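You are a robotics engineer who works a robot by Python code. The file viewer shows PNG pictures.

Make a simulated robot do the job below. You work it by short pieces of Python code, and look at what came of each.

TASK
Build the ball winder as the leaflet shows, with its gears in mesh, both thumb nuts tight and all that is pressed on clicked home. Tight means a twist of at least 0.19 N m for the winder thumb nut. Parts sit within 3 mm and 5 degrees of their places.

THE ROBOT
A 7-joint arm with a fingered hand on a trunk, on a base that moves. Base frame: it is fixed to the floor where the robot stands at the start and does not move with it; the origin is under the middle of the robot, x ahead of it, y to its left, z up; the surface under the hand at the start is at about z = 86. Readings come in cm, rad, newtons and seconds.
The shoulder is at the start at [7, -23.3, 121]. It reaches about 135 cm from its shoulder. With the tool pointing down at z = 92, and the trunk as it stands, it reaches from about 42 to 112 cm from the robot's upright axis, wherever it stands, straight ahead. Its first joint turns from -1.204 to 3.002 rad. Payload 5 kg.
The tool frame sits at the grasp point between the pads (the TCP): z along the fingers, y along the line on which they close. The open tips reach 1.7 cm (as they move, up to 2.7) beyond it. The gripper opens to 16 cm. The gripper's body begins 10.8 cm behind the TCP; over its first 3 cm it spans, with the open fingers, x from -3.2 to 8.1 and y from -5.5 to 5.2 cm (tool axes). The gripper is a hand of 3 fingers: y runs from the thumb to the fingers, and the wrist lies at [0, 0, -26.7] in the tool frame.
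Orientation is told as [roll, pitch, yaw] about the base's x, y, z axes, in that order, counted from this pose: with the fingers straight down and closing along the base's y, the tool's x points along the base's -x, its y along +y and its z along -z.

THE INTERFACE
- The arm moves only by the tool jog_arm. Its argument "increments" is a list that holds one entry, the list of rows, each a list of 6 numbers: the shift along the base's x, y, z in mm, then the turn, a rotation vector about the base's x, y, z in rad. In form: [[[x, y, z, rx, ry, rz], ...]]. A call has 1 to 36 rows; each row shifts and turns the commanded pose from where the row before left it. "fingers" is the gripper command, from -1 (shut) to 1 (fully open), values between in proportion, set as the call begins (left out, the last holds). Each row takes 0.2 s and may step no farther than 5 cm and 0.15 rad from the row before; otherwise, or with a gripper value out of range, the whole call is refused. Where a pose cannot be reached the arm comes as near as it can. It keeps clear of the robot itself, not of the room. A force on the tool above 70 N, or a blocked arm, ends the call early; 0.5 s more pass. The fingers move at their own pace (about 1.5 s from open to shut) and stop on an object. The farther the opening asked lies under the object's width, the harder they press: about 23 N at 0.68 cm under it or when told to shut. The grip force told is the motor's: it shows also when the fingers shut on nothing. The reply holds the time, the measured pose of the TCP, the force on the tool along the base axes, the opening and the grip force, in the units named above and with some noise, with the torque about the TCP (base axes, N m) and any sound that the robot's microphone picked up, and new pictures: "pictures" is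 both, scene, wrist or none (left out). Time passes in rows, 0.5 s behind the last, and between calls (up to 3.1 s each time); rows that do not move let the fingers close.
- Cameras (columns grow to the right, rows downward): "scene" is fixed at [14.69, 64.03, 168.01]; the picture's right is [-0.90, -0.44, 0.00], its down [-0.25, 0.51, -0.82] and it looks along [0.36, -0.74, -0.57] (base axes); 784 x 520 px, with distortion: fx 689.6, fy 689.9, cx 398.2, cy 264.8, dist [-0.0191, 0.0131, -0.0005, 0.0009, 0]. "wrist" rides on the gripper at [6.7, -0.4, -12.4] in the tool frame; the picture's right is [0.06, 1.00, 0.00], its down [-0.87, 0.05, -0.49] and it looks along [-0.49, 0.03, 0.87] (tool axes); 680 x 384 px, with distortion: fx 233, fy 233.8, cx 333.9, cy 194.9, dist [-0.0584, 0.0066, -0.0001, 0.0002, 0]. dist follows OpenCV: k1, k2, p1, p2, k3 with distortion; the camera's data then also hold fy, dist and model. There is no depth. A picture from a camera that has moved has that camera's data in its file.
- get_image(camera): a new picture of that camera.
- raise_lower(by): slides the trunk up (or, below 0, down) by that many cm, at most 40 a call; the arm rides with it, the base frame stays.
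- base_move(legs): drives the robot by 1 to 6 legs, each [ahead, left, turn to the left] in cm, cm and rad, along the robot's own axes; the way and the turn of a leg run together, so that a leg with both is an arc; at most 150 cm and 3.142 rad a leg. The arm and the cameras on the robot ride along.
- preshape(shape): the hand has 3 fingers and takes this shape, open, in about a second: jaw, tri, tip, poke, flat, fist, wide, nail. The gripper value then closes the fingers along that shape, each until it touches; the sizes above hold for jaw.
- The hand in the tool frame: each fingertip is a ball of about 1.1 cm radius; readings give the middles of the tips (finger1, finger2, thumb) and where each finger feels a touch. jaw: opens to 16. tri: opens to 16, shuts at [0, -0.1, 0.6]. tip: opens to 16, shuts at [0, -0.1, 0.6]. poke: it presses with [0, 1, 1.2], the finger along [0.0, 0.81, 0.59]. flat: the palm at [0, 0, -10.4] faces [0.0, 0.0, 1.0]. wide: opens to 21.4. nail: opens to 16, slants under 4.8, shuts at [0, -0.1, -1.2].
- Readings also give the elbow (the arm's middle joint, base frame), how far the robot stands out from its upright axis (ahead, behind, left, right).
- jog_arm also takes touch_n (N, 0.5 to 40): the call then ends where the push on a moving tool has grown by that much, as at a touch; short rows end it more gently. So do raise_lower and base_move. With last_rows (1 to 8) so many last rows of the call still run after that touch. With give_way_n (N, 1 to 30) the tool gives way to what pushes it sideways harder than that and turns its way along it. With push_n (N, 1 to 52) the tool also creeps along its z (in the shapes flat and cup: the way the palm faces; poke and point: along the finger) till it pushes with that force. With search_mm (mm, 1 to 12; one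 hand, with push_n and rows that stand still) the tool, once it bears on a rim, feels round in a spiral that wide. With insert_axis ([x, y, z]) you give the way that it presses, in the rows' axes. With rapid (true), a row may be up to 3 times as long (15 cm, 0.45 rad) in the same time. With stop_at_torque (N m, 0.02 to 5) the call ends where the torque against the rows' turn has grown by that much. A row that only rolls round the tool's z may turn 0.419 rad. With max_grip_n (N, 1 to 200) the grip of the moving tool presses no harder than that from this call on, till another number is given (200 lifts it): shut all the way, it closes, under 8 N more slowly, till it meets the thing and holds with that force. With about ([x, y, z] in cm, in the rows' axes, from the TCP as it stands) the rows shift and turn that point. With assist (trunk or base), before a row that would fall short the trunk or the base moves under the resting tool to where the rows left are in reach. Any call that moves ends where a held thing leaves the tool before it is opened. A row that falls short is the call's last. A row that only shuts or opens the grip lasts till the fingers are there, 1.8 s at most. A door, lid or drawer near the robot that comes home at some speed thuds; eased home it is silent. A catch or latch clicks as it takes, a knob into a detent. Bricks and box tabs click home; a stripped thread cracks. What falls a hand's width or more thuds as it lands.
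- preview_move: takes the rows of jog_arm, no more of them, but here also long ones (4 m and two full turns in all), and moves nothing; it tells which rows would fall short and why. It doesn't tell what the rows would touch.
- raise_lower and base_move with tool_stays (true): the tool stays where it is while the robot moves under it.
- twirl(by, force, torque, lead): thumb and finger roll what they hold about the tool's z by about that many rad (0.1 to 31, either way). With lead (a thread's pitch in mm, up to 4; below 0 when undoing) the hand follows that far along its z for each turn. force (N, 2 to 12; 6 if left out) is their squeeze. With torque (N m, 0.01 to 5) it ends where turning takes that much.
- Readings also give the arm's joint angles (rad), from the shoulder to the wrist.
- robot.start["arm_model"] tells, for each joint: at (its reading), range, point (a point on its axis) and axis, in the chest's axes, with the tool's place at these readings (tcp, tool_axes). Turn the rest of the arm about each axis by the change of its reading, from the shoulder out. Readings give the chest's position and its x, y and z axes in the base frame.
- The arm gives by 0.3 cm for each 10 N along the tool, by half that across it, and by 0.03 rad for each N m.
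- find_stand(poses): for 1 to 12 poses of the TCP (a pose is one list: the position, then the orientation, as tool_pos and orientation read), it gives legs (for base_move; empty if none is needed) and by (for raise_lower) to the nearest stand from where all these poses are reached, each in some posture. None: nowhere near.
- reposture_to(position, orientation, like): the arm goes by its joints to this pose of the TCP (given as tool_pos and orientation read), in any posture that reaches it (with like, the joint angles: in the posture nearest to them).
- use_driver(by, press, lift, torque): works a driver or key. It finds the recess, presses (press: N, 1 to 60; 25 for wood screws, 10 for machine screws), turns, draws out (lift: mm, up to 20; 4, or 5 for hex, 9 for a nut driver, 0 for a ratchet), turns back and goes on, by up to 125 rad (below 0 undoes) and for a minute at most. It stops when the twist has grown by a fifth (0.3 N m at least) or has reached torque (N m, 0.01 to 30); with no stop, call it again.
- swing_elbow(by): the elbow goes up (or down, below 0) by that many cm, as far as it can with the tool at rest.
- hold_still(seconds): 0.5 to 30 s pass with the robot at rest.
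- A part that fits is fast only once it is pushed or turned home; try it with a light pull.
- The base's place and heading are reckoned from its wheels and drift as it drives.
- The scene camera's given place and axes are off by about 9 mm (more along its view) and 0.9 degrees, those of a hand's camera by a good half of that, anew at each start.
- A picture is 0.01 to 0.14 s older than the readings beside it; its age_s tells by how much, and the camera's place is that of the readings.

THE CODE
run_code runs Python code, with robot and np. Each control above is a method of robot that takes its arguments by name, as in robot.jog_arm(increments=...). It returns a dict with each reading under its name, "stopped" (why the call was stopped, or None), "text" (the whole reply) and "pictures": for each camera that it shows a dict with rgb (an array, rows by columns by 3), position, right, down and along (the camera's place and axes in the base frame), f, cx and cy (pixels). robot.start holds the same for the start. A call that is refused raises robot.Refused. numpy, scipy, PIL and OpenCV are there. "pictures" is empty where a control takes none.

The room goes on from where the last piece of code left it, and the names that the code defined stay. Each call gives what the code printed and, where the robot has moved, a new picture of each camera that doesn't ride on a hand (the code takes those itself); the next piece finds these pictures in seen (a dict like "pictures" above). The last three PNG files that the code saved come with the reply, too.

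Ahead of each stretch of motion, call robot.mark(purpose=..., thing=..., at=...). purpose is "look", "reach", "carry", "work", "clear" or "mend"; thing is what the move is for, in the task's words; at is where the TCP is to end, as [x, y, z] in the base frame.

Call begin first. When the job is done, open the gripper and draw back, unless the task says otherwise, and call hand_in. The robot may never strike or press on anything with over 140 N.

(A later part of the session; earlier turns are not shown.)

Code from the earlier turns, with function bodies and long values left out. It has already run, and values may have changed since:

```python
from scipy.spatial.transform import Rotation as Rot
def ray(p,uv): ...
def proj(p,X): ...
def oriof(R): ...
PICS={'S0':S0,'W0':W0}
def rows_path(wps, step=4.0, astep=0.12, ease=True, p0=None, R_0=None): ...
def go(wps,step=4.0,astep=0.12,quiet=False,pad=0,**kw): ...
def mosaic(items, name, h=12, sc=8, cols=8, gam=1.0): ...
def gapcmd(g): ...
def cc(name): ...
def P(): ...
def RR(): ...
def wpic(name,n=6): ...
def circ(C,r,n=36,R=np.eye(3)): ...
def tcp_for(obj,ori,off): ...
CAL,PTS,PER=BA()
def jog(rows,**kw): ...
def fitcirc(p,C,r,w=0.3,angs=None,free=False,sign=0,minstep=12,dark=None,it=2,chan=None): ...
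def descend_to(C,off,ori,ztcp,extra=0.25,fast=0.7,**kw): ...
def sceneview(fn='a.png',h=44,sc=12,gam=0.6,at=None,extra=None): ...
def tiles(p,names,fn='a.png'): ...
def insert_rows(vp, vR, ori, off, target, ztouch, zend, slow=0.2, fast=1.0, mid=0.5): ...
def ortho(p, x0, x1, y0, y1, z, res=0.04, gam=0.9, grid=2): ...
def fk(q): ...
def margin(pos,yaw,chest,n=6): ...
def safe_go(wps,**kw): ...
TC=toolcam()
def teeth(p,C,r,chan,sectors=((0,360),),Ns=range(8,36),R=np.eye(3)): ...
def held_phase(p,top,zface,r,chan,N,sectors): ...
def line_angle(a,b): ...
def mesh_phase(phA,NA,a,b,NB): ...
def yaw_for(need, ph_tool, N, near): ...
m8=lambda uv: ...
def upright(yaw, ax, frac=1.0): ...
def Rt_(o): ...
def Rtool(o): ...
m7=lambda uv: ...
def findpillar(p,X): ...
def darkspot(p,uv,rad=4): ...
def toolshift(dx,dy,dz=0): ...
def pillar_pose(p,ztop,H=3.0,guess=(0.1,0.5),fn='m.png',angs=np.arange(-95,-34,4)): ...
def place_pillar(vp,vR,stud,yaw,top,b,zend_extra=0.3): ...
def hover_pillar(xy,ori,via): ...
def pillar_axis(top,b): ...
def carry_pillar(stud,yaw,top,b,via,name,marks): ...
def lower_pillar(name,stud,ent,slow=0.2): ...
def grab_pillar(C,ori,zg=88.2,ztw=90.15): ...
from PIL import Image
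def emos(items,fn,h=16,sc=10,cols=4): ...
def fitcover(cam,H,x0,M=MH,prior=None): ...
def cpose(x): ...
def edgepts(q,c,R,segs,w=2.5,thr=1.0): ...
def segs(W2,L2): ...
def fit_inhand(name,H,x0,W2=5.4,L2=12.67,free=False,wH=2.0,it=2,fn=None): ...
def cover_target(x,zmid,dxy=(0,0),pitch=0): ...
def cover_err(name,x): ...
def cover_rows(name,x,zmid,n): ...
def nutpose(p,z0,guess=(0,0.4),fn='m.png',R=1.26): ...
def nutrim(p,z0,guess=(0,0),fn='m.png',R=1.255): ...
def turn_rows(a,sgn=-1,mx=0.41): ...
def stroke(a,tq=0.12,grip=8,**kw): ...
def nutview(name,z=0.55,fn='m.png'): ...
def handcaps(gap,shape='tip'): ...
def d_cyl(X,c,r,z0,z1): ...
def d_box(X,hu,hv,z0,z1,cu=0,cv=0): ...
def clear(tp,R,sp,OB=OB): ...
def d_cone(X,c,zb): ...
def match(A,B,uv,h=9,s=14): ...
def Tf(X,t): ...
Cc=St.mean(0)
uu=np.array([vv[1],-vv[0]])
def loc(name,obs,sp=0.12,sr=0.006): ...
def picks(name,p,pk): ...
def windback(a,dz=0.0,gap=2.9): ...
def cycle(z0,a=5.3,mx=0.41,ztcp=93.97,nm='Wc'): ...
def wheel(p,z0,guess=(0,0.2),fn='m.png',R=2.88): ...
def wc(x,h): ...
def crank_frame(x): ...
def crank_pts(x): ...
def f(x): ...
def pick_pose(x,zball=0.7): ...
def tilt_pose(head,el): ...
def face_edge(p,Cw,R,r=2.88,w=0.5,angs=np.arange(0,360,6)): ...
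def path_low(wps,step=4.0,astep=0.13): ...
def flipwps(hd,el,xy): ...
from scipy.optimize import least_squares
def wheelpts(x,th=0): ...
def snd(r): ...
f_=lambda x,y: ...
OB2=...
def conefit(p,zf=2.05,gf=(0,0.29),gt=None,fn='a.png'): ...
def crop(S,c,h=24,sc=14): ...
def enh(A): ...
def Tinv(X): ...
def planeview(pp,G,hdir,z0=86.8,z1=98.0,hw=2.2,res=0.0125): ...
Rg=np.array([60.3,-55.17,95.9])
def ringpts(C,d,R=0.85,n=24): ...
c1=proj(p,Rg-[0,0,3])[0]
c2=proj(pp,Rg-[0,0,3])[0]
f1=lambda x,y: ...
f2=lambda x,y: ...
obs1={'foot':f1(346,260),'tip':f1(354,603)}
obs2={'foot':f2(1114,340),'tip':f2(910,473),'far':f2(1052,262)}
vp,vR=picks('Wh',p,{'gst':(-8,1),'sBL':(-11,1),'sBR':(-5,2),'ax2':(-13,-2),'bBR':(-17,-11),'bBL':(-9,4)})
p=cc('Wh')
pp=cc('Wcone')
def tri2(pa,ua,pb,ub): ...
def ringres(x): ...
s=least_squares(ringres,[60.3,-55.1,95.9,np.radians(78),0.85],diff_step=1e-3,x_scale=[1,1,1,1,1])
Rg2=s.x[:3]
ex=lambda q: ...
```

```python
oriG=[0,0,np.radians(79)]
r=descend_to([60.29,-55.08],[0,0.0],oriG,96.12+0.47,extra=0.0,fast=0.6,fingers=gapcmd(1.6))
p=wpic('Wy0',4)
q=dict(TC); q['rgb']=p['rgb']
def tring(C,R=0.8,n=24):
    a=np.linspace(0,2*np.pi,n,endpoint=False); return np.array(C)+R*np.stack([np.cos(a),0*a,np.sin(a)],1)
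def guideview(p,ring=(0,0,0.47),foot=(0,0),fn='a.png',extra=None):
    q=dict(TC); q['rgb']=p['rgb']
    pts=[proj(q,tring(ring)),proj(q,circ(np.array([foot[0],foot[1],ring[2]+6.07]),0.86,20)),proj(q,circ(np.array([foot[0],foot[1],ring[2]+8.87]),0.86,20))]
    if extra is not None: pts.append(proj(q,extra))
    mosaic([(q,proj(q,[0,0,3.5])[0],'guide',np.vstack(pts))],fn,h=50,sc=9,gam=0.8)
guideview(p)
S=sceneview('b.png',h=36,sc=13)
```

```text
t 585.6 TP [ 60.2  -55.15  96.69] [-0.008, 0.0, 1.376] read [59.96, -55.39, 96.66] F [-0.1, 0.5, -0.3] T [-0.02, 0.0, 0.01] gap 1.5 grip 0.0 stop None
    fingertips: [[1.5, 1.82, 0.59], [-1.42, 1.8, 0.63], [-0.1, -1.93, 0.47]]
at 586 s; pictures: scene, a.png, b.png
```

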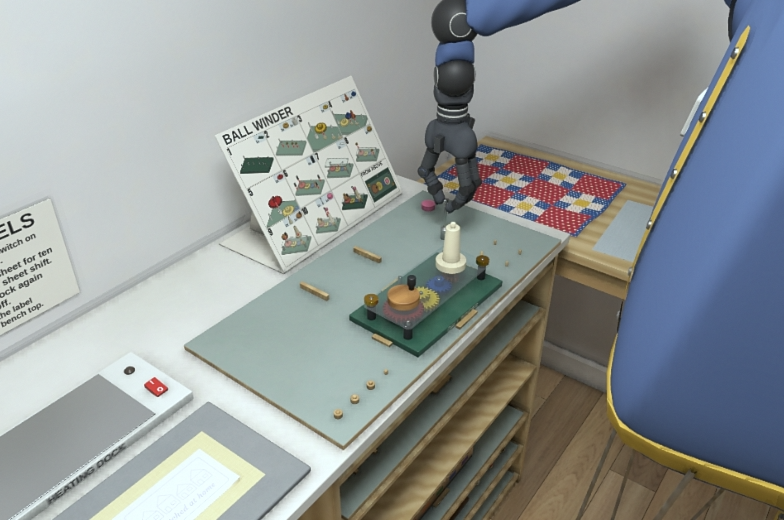

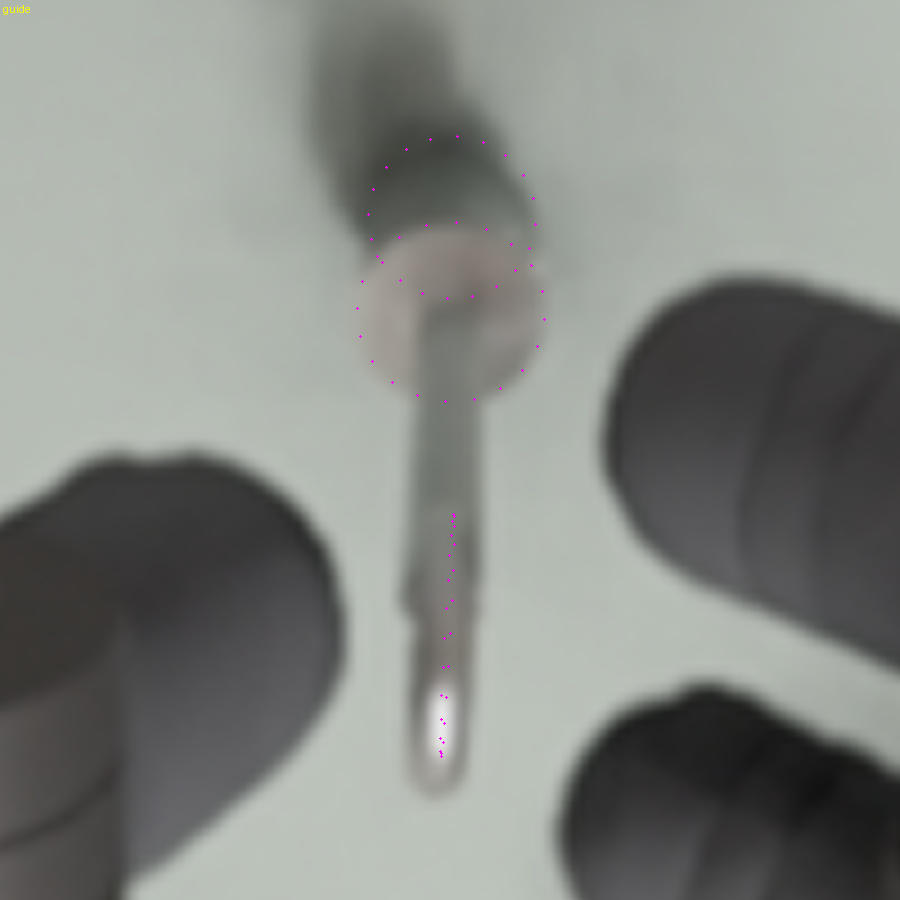

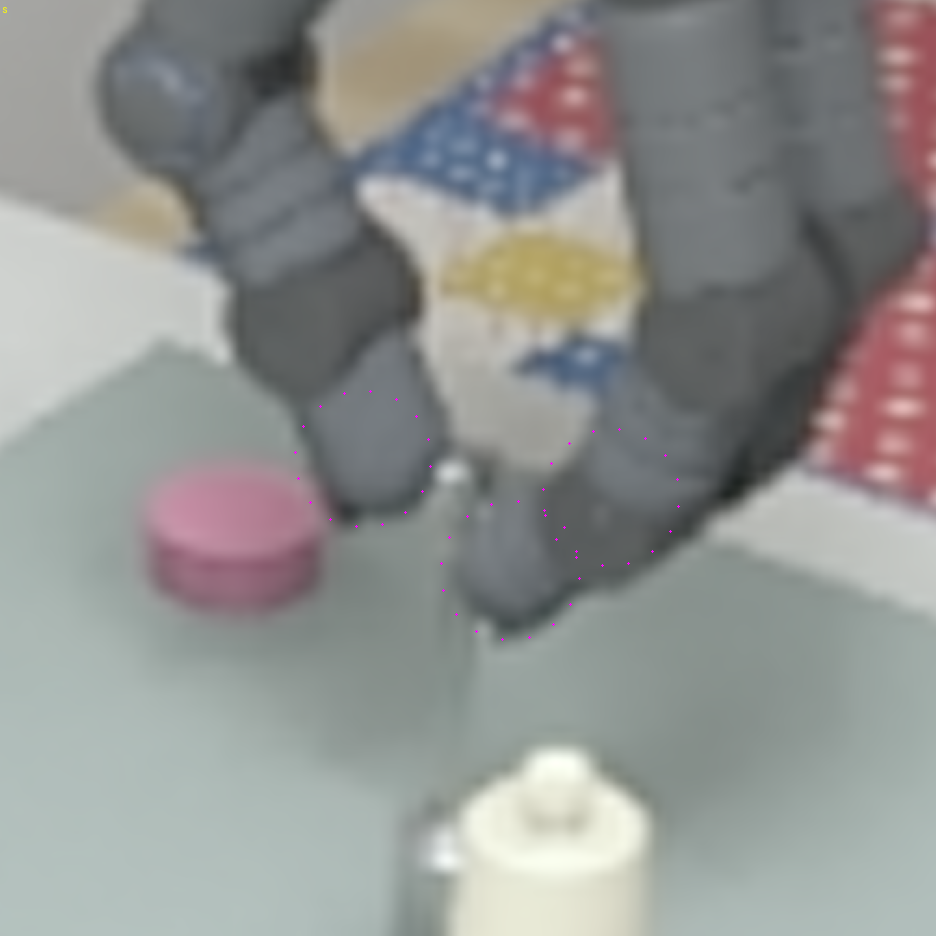

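```python
r=jog([[0,0,0,0,0,0]]*7,fingers=-1,max_grip_n=7)
p=wpic('Wy1',4); guideview(p)
S=sceneview('b.png',h=46,sc=10,at=np.array([60.3,-55.1,93]))
```

```text
t 587.5 TP [ 60.2  -55.14  96.67] [-0.008, 0.0, 1.376] read [59.96, -55.38, 96.65] F [-0.2, -0.2, -0.3] T [-0.01, -0.01, 0.0] gap 0.01 grip 3.0 stop None
    mean force: [0.09, -0.11, -0.1]
    fingertips: [[1.49, 0.64, 0.57], [-1.53, 0.85, 0.58], [-0.05, -0.95, 0.45]]
    touch: [-, [-1.01, 0.01, 0.56], [-0.57, -0.22, 0.51]]
at 588 s; pictures: scene, a.png, b.png
```

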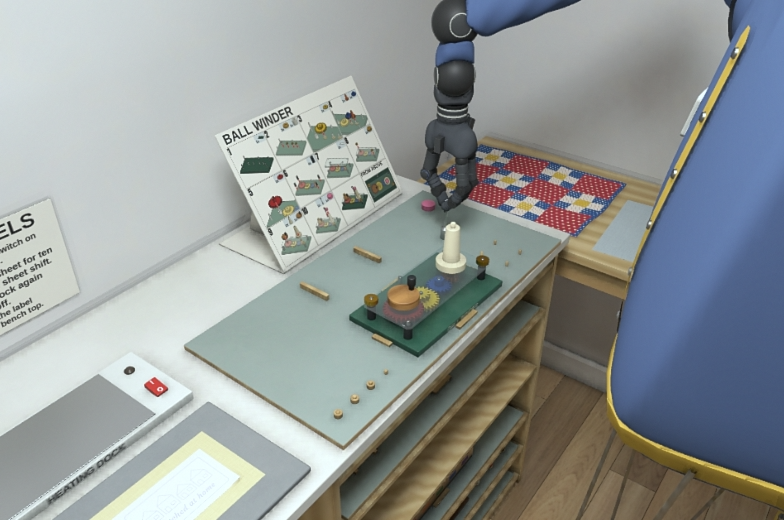

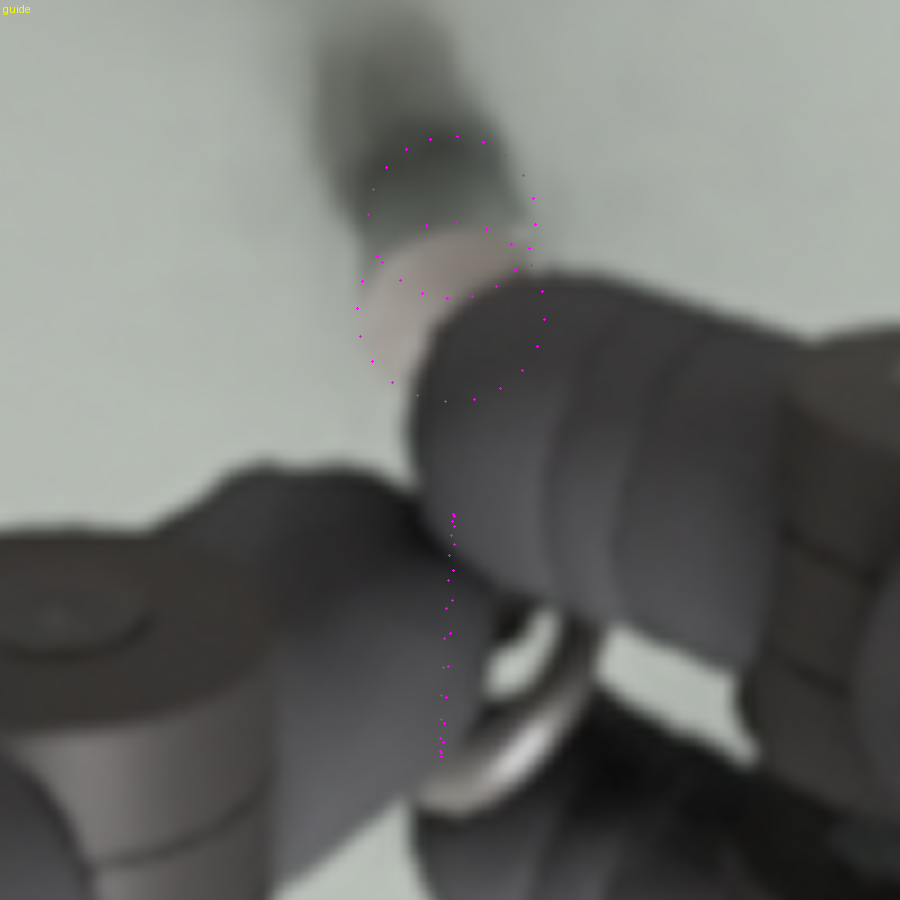

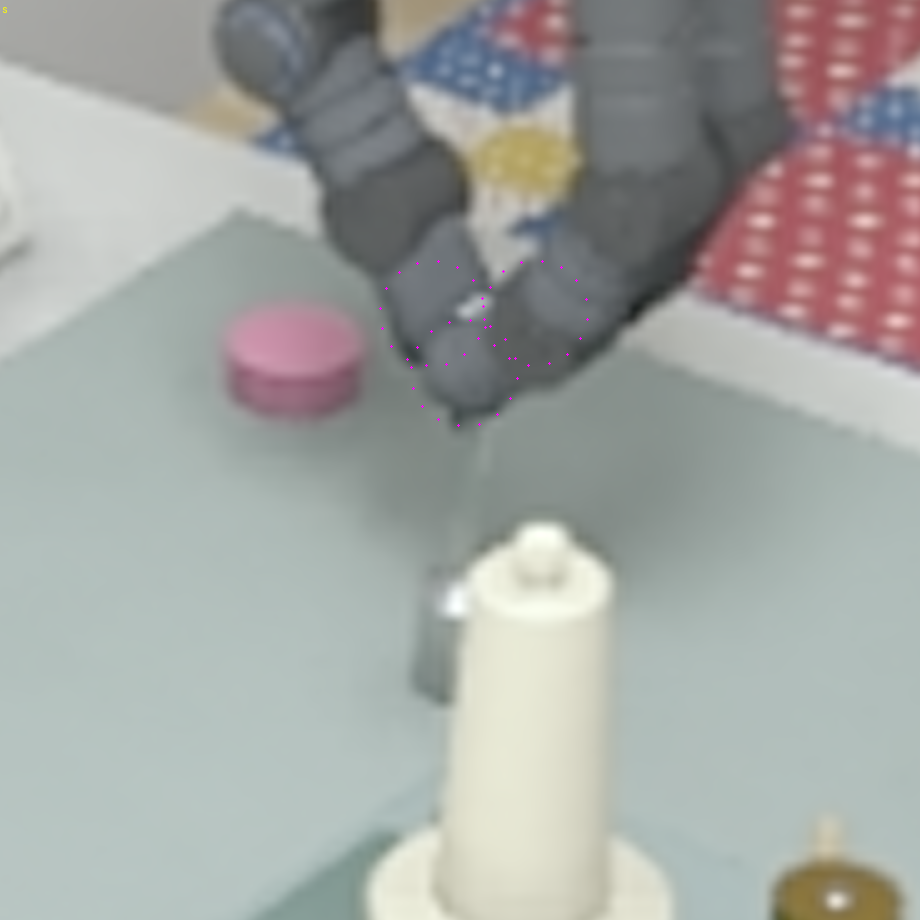

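```python
robot.mark(purpose='mend',thing='yarn guide',at=[60.0,-55.9,96.6])
r=jog([[0,0,0,0,0,0]]*3,fingers=gapcmd(2.2),max_grip_n=200)
p=wpic('Wy2',4); guideview(p)
S=sceneview('b.png',h=46,sc=10,at=np.array([60.3,-55.1,93]))
```

```text
t 589.1 TP [ 60.2  -55.14  96.68] [-0.008, 0.0, 1.376] read [59.96, -55.38, 96.66] F [0.6, 0.0, 0.3] T [0.03, 0.0, -0.01] gap 2.17 grip 0.1 stop None
    mean force: [-0.37, -0.16, -0.23]
    fingertips: [[1.5, 2.12, 0.67], [-1.48, 2.2, 0.62], [-0.04, -2.35, 0.45]]
at 589 s; pictures: scene, a.png, b.png
```

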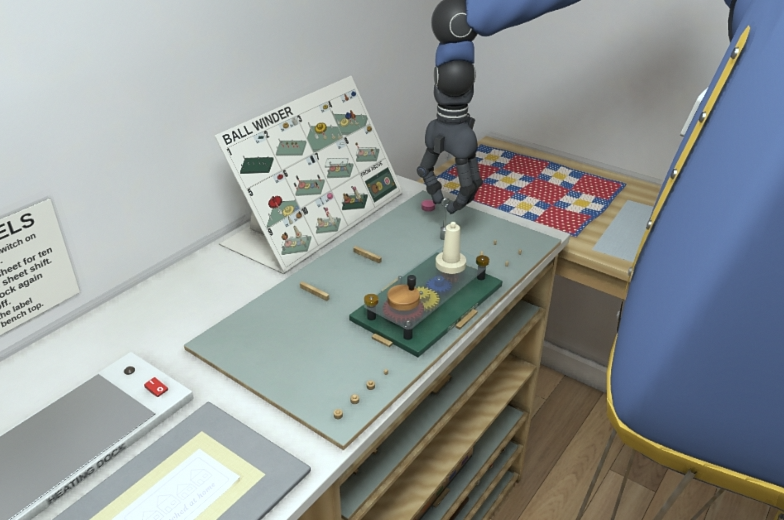

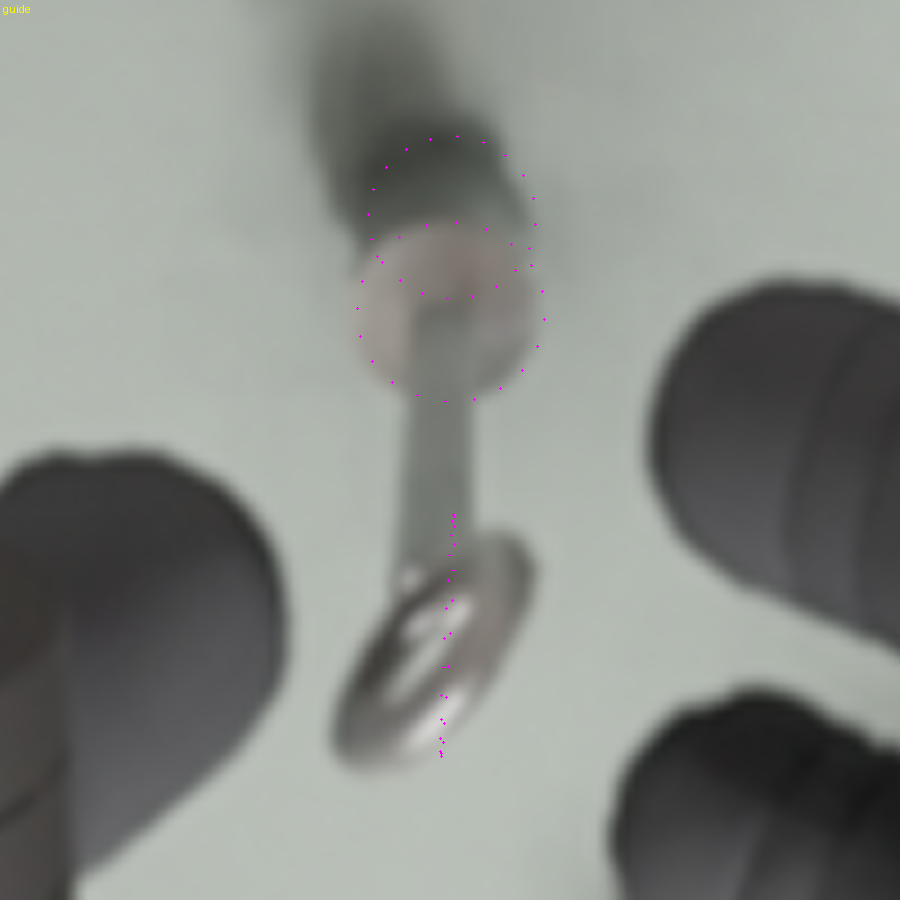

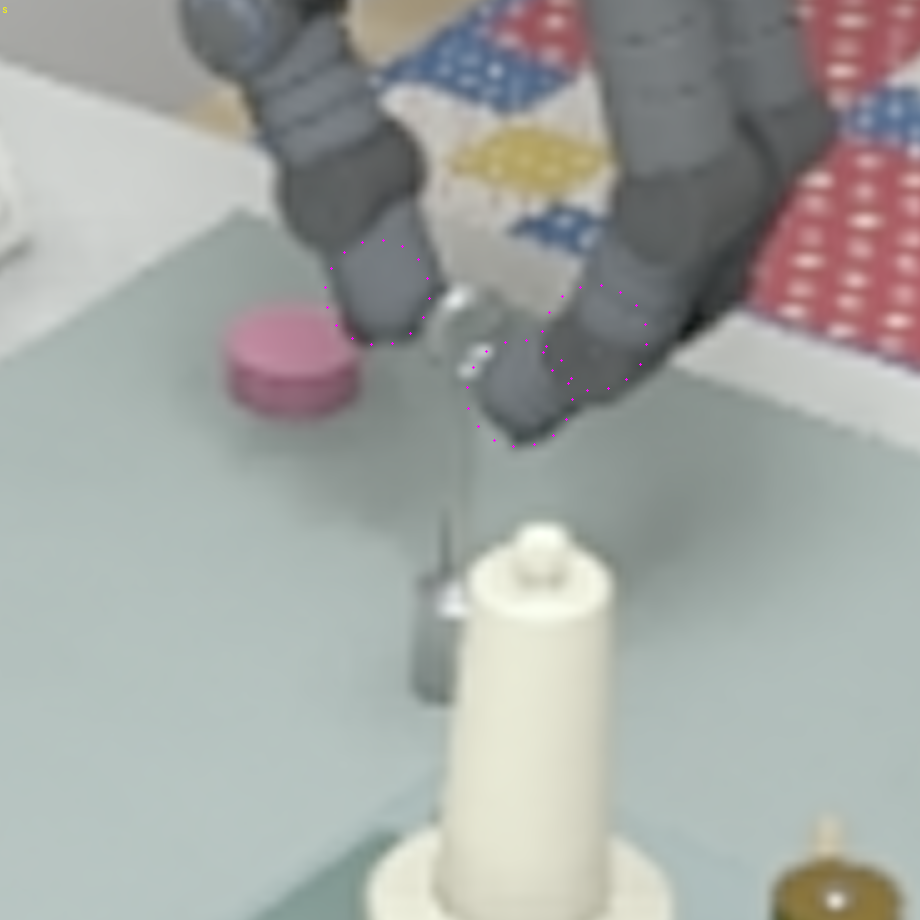

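```python
q=dict(TC); q['rgb']=p['rgb']; c0=proj(q,[0,0,3.5])[0]
fm=lambda pts:c0+(np.array(pts,float)-450)/9
def tringd(C,d,R=0.8,n=24):
    a=np.linspace(0,2*np.pi,n,endpoint=False); return np.array(C)+R*(np.cos(a)[:,None]*np.array([np.cos(d),np.sin(d),0])+np.sin(a)[:,None]*np.array([0,0,1.]))
sil=fm([(500,531),(535,578),(519,642),(474,717),(420,762),(365,772),(331,735),(346,678),(380,622)])
rays=np.array([ray(q,u) for u in sil]); o=q['position']
def dist(x,R,z):
    W=tringd([x[0],x[1],z],x[2],R,360)-o
    return np.array([np.linalg.norm(np.cross(W,d),axis=1).min() for d in rays])
for z in (0.35,0.47,0.6):
    s=least_squares(lambda x:dist(x,x[3],z)-x[4],[0,-0.05,0.75,0.8,0.2],diff_step=1e-2); print(z,s.x.round(3),np.degrees(s.x[2]).round(1),s.fun.round(3))
def footfit(p,g,z,angs=np.arange(-150,151,5),free=False):
    q=dict(TC); q['rgb']=p['rgb']
    return fitcirc(q,[g[0],g[1],z],0.86,free=free,w=0.25,minstep=4,chan=(1,-1,0),sign=-1,it=3,angs=np.radians(angs))
for nm in ('Wy0','Wy2'):
    C_,r_,pt,e=footfit(PICS[nm],(0,0),6.54,free=True); print(nm,C_,r_,len(pt),e)
print('tool axes',RR().round(3))
```

```text
0.35 [-0.06 -0.09  0.64  0.7   0.22] 36.5 [ 0.01 -0.01 -0.    0.02 -0.   -0.01  0.02 -0.   -0.01]
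0.47 [-0.13 -0.09  0.64  0.71  0.22] 36.5 [ 0.01 -0.01 -0.    0.02 -0.   -0.01  0.02 -0.   -0.01]
0.6 [-0.2  -0.09  0.64  0.72  0.22] 36.5 [ 0.01 -0.01 -0.    0.02 -0.   -0.01  0.02 -0.   -0.01]
Wy0 [-0.02 -0.02  6.54] 0.8666293451885428 60 0.01536206271505236
Wy2 [-0.   -0.1   6.54] 0.8594099702421775 57 0.011666451312871584
tool axes [[-0.19 -0.98  0.01]
 [-0.98  0.19 -0.  ]
 [ 0.   -0.01 -1.  ]]
at 589 s; pictures: none, as the robot has not moved
```

```python
Wr=P()+RR()@np.array([-0.03,-0.09,0.30]); oriG2=[0,0,oriof(RR())[2]+np.radians(5)]
g=tcp_for(Wr,oriG2,[-0.82,-0.07,0.48]); print(g-P())
r=go([(g,oriG2)],step=0.45,pad=1)
p=wpic('Wy3',4)
C_,r_,pt,e=footfit(p,(-0.8,-0.07),6.72,angs=np.arange(-150,120,5)); print(C_,r_,len(pt),e)
q=dict(TC); q['rgb']=p['rgb']
mosaic([(q,proj(q,[0,0,3.5])[0],'guide',np.vstack([proj(q,tringd([-0.82,-0.07,0.48],np.radians(41.5),0.7)),proj(q,circ(C_,0.86,20))]))],'a.png',h=55,sc=8,gam=0.8)
```

```text
[-0.06 -0.8   0.18]
t 590.2 TP [ 60.13 -56.    96.87] [-0.006, -0.001, 1.462] read [59.88, -56.15, 96.77] F [-0.2, -0.5, 0.3] T [0.01, -0.01, 0.0] gap 2.17 grip 0.1 stop None
    fingertips: [[1.5, 2.12, 0.67], [-1.48, 2.2, 0.62], [-0.04, -2.35, 0.45]]
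[-0.73 -0.04  6.72] 0.86 54 0.012194616694504279
at 590 s; pictures: scene, a.png
```

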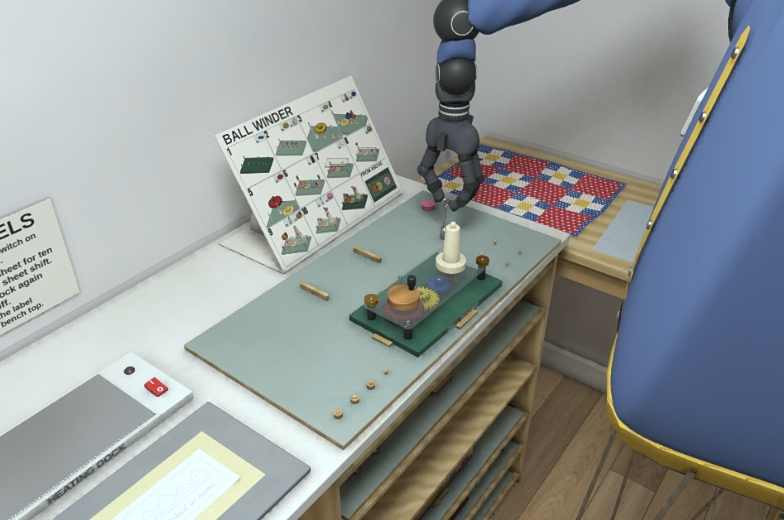

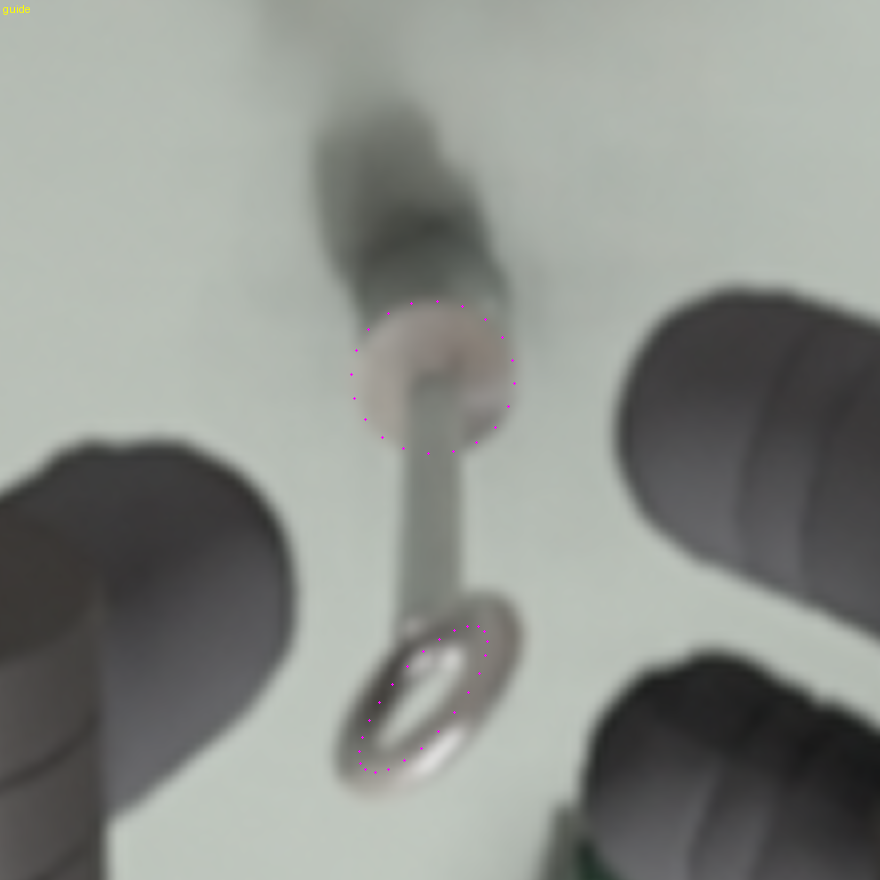

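```python
r=jog([[0,0,0,0,0,0]]*9,fingers=-1,max_grip_n=7.5)
p=wpic('Wy4',4)
def gv(p,foot,zf=6.72,fn='a.png',extra=None):
    q=dict(TC); q['rgb']=p['rgb']
    pts=[proj(q,tringd([-0.82,-0.07,0.48],np.radians(44),0.7)),proj(q,circ(np.array([foot[0],foot[1],zf]),0.86,20))]
    if extra is not None: pts.append(proj(q,extra))
    mosaic([(q,proj(q,[0,0,3.5])[0],'guide',np.vstack(pts))],fn,h=55,sc=8,gam=0.7)
gv(p,(-0.73,-0.04))
S=sceneview('b.png',h=46,sc=10,at=np.array([60.3,-55.1,93]))
```

```text
t 592.7 TP [ 60.12 -56.    96.86] [-0.006, -0.001, 1.462] read [59.87, -56.15, 96.76] F [0.1, 0.3, 0.2] T [0.01, -0.01, 0.04] gap 0.0 grip 7.1 stop None
    mean force: [-0.22, -0.11, 0.21]
    fingertips: [[1.53, 0.39, 0.57], [-1.58, 0.72, 0.53], [0.01, -0.83, 0.42]]
    touch: [-, [-0.94, 0.2, 0.22], [-0.04, -0.13, 0.27]]
at 593 s; pictures: scene, a.png, b.png
```

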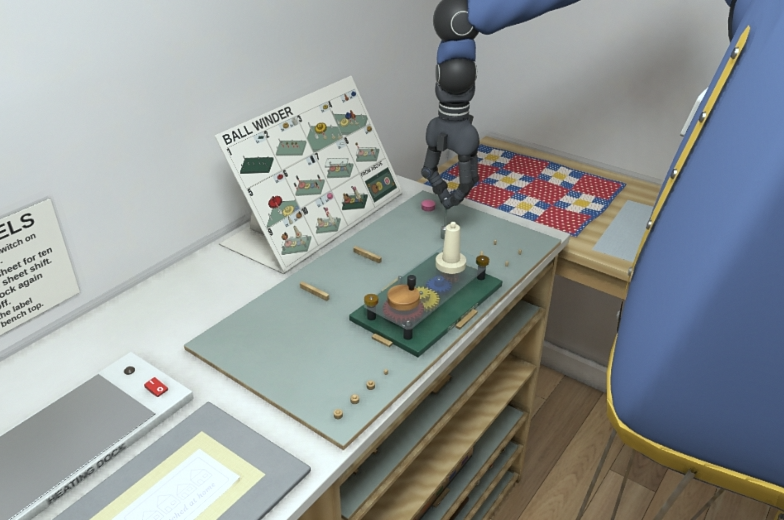

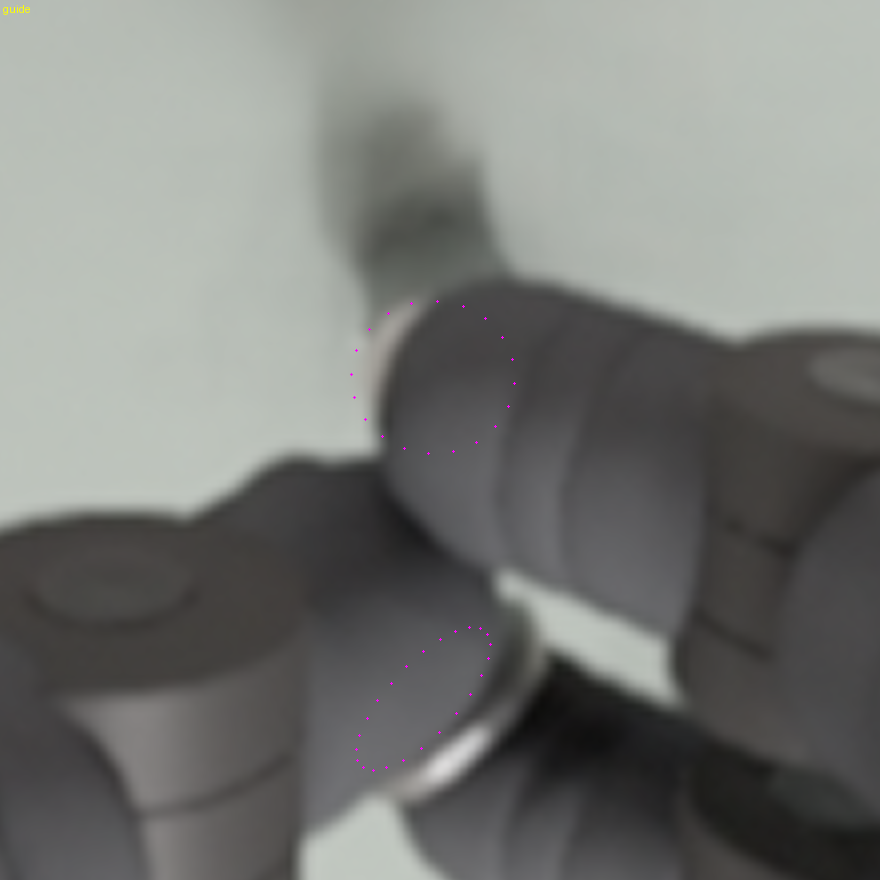

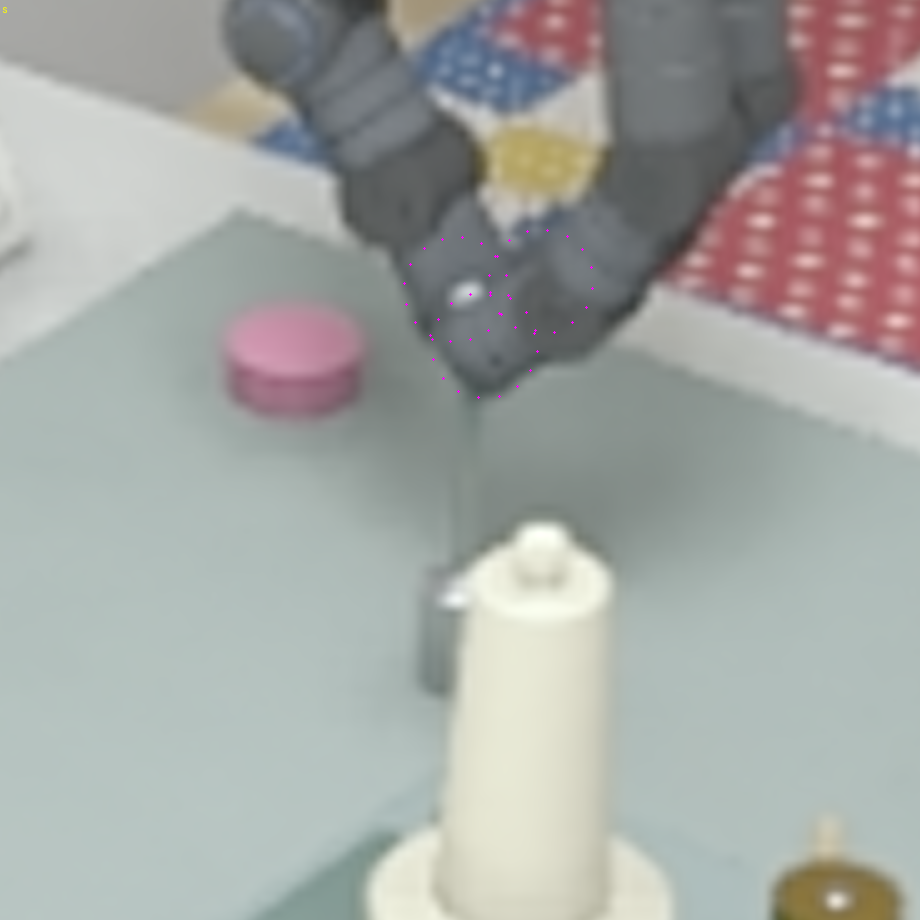

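```python
robot.mark(purpose='carry',thing='yarn guide',at=[61.2,-34.7,98.1])
r=jog([[0,0,5,0,0,0],[0,0,8,0,0,0],[0,0,7,0,0,0]])
p=wpic('Wy5',6); gv(p,(-0.73,-0.04))
S=sceneview('b.png',h=46,sc=10,at=np.array([60.3,-55.1,94]),extra=np.vstack([[(P()+RR()@np.array([-0.82,0,0.45]))-[0,0,k] for k in np.arange(0,9.1,0.5)],circ(P()+RR()@np.array([-0.82,0,0.45])-[0,0,9.05],0.86,12)]))
```

```text
t 593.8 TP [ 60.2  -56.03  98.84] [0.003, 0.001, 1.465] read [60.08, -56.13, 98.86] F [0.5, 0.0, -0.2] T [0.01, 0.01, 0.01] gap 0.0 grip 7.8 stop None
    fingertips: [[1.53, 0.39, 0.57], [-1.58, 0.72, 0.53], [0.01, -0.83, 0.42]]
    touch: [-, [-0.91, 0.13, 0.15], [0.04, -0.18, 0.26]]
at 594 s; pictures: scene, a.png, b.png
```

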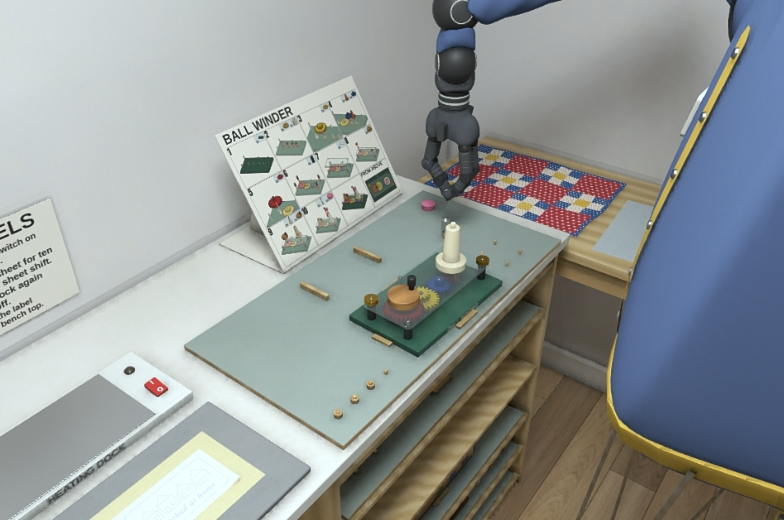

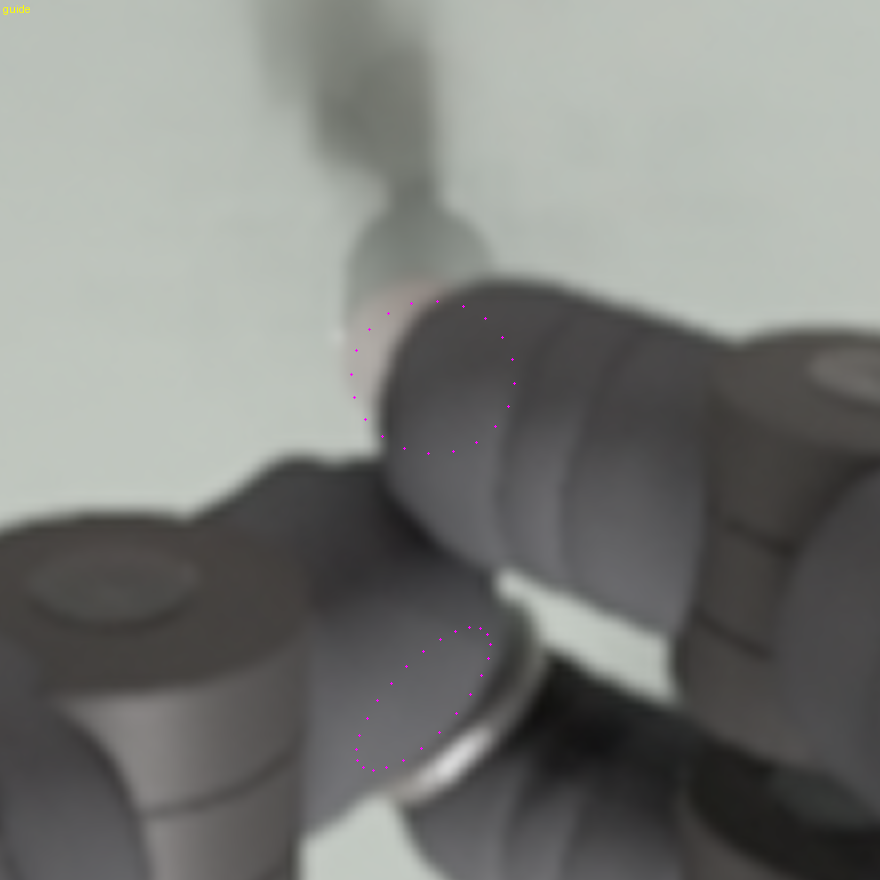

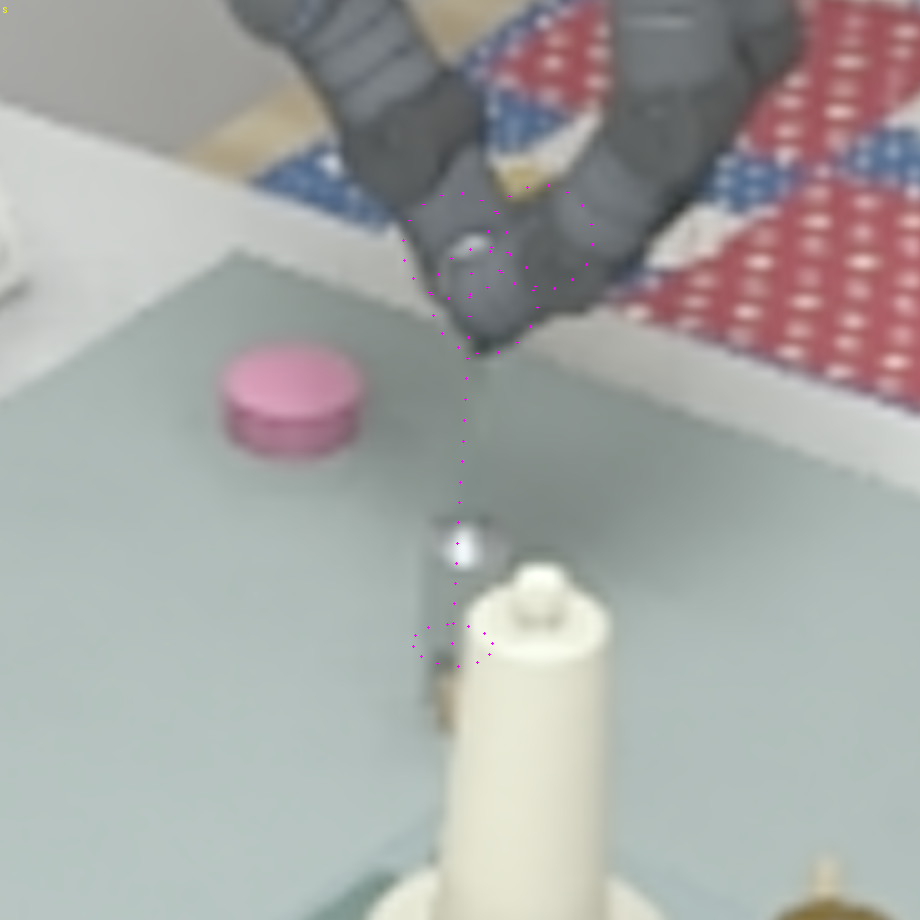

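```python
q=dict(TC); q['rgb']=p['rgb']; c0=proj(q,[0,0,3.5])[0]
fm=lambda pts:c0+(np.array(pts,float)-440)/8
sil=fm([(520,605),(541,650),(527,700),(490,748),(450,782),(415,801),(385,797)])
rays=np.array([ray(q,u) for u in sil]); o=q['position']
for z in (0.3,0.4,0.5):
    s=least_squares(lambda x:dist(x,0.70,z)-0.22,[-0.8,0.05,0.75],diff_step=1e-2); print(z,s.x.round(3),np.degrees(s.x[2]).round(1),s.fun.round(3))
def foot2(p,gt=(-0.55,-0.12),gb=(-0.45,-0.18),zt=6.62,zb=9.45,at=np.arange(-125,5,4),ab=np.arange(-80,70,4),sb=1,fn='a.png',chan=(1,1,1)):
    q=dict(TC); q['rgb']=p['rgb']
    Ct,_,pt,et=fitcirc(q,[*gt,zt],0.86,free=False,w=0.2,minstep=3,chan=(1,-1,0),sign=-1,it=3,angs=np.radians(at))
    Cb,_,pb,eb=fitcirc(q,[*gb,zb],0.86,free=False,w=0.2,minstep=5,chan=chan,sign=sb,it=3,angs=np.radians(ab))
    print('top',Ct.round(3),len(pt),round(et,3),'bottom',Cb.round(3),len(pb),round(eb,3))
    if fn: mosaic([(q,proj(q,Ct+[0,0,1])[0],'foot',np.vstack([proj(q,circ(Ct,0.86,20)),proj(q,circ(Cb,0.86,20))])),(q,proj(q,Ct+[0,0,1])[0],'raw')],fn,h=24,sc=14,gam=0.8)
    return Ct,Cb
Ct,Cb=foot2(p)
```

```text
0.3 [-0.7   0.08  0.77] 44.0 [-0.01 -0.01  0.01 -0.    0.    0.02 -0.03]
0.4 [-0.76  0.1   0.75] 43.1 [-0.01 -0.01  0.01 -0.   -0.    0.01 -0.02]
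0.5 [-0.82  0.11  0.74] 42.4 [-0.   -0.01  0.01 -0.   -0.01  0.01 -0.02]
top [-0.46 -0.15  6.62] 33 0.01 bottom [-0.52 -0.23  9.45] 34 0.008
at 594 s; pictures: a.png
```

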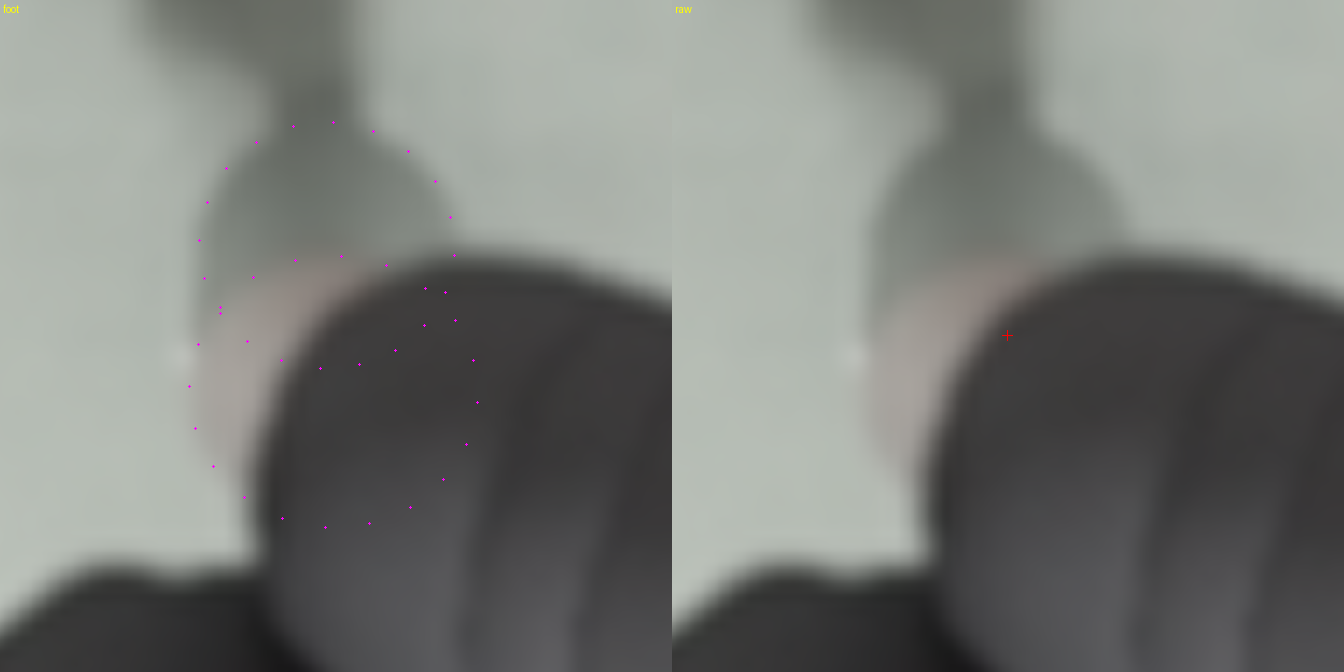

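```python
ax=np.array([0.04,-0.037,1.0]); ax/=np.linalg.norm(ax); entG=np.array([-0.52,-0.23,9.45])
RG=upright(np.radians(119.4),ax); print(RG@ax,oriof(RG))
g=PTS['gst']-RG@entG; print(PTS['gst'],g)
wps=[(P()+[0.3,1.5,2.0],None),(np.array([g[0]+0.5,-44,102.6]),upright(np.radians(103),ax,0.6)),(g+[0.1,-1.0,2.7],RG),(g+[0,0,2.05],RG)]
rows=rows_path(wps,3.0,0.1); p_=P().copy(); R=RR().copy(); hc=handcaps(0)
for r_ in rows:
    p_=p_+np.array(r_[:3])/10; R=Rot.from_rotvec(r_[3:]).as_matrix()@R; c_=clear(p_,oriof(R),hc,OB2); f_=p_+R@entG; print(p_.round(1),round(c_['cone'],2),'foot',f_.round(1),'u',((f_[:2]-Cc)@uu).round(1))
r=safe_go(wps,step=3.0,astep=0.1,pad=1)
p=wpic('Wy6',6)
tiles(p,['ax2','ax3','gst','sBR','sFR','sFL','sBL','bBR','bFR','bFL','bBL','w1','w2','w3','peg','tBL','tFL'])
Image.fromarray(np.clip(p['rgb'],0,255).astype(np.uint8)).resize((1360,768),Image.LANCZOS).save('b.png')
gv(p,(-0.6,-0.15),7.08,fn='m.png')
```

```text
[ 0. -0. -1.] [ 0.04 -0.04  2.08]
[ 60.79 -33.95  90.27] [ 61.34 -34.67  99.69]
[ 60.3 -55.3  99.8] 11.8 foot [ 60.6 -54.8  90.3] u 11.4
[ 60.7 -52.9 101.1] 10.34 foot [ 60.9 -52.4  91.7] u 11.2
[ 61.1 -50.  101.6] 8.29 foot [ 61.2 -49.4  92.1] u 10.8
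[ 61.4 -47.1 102.1] 6.45 foot [ 61.4 -46.5  92.6] u 10.3
[ 61.8 -44.3 102.6] 5.17 foot [ 61.7 -43.5  93.1] u 9.9
[ 61.7 -41.4 102.5] 4.1 foot [ 61.4 -40.6  93.1] u 9.0
[ 61.6 -38.5 102.5] 3.85 foot [ 61.2 -37.8  93. ] u 8.1
[ 61.4 -35.7 102.4] 4.54 foot [ 60.9 -34.9  93. ] u 7.2
[ 61.3 -34.7 101.7] 4.68 foot [ 60.8 -34.   92.3] u 6.9
t 596.0 TP [ 61.26 -34.59 101.71] [0.032, -0.043, 2.08] read [61.11, -34.84, 101.9] F [-0.9, -0.5, -0.6] T [-0.01, -0.03, -0.01] gap 0.0 grip 8.1 stop None
    fingertips: [[1.53, 0.39, 0.57], [-1.58, 0.72, 0.53], [0.01, -0.83, 0.42]]
    touch: [-, [-0.88, 0.14, 0.2], -]
['ax2', 'ax3', 'gst', 'sBR', 'sFR', 'sFL', 'sBL', 'bBR', 'bFR', 'bFL', 'bBL', 'w1', 'w2', 'w3', 'peg', 'tBL', 'tFL']
at 596 s; pictures: scene, a.png, b.png, m.png
```

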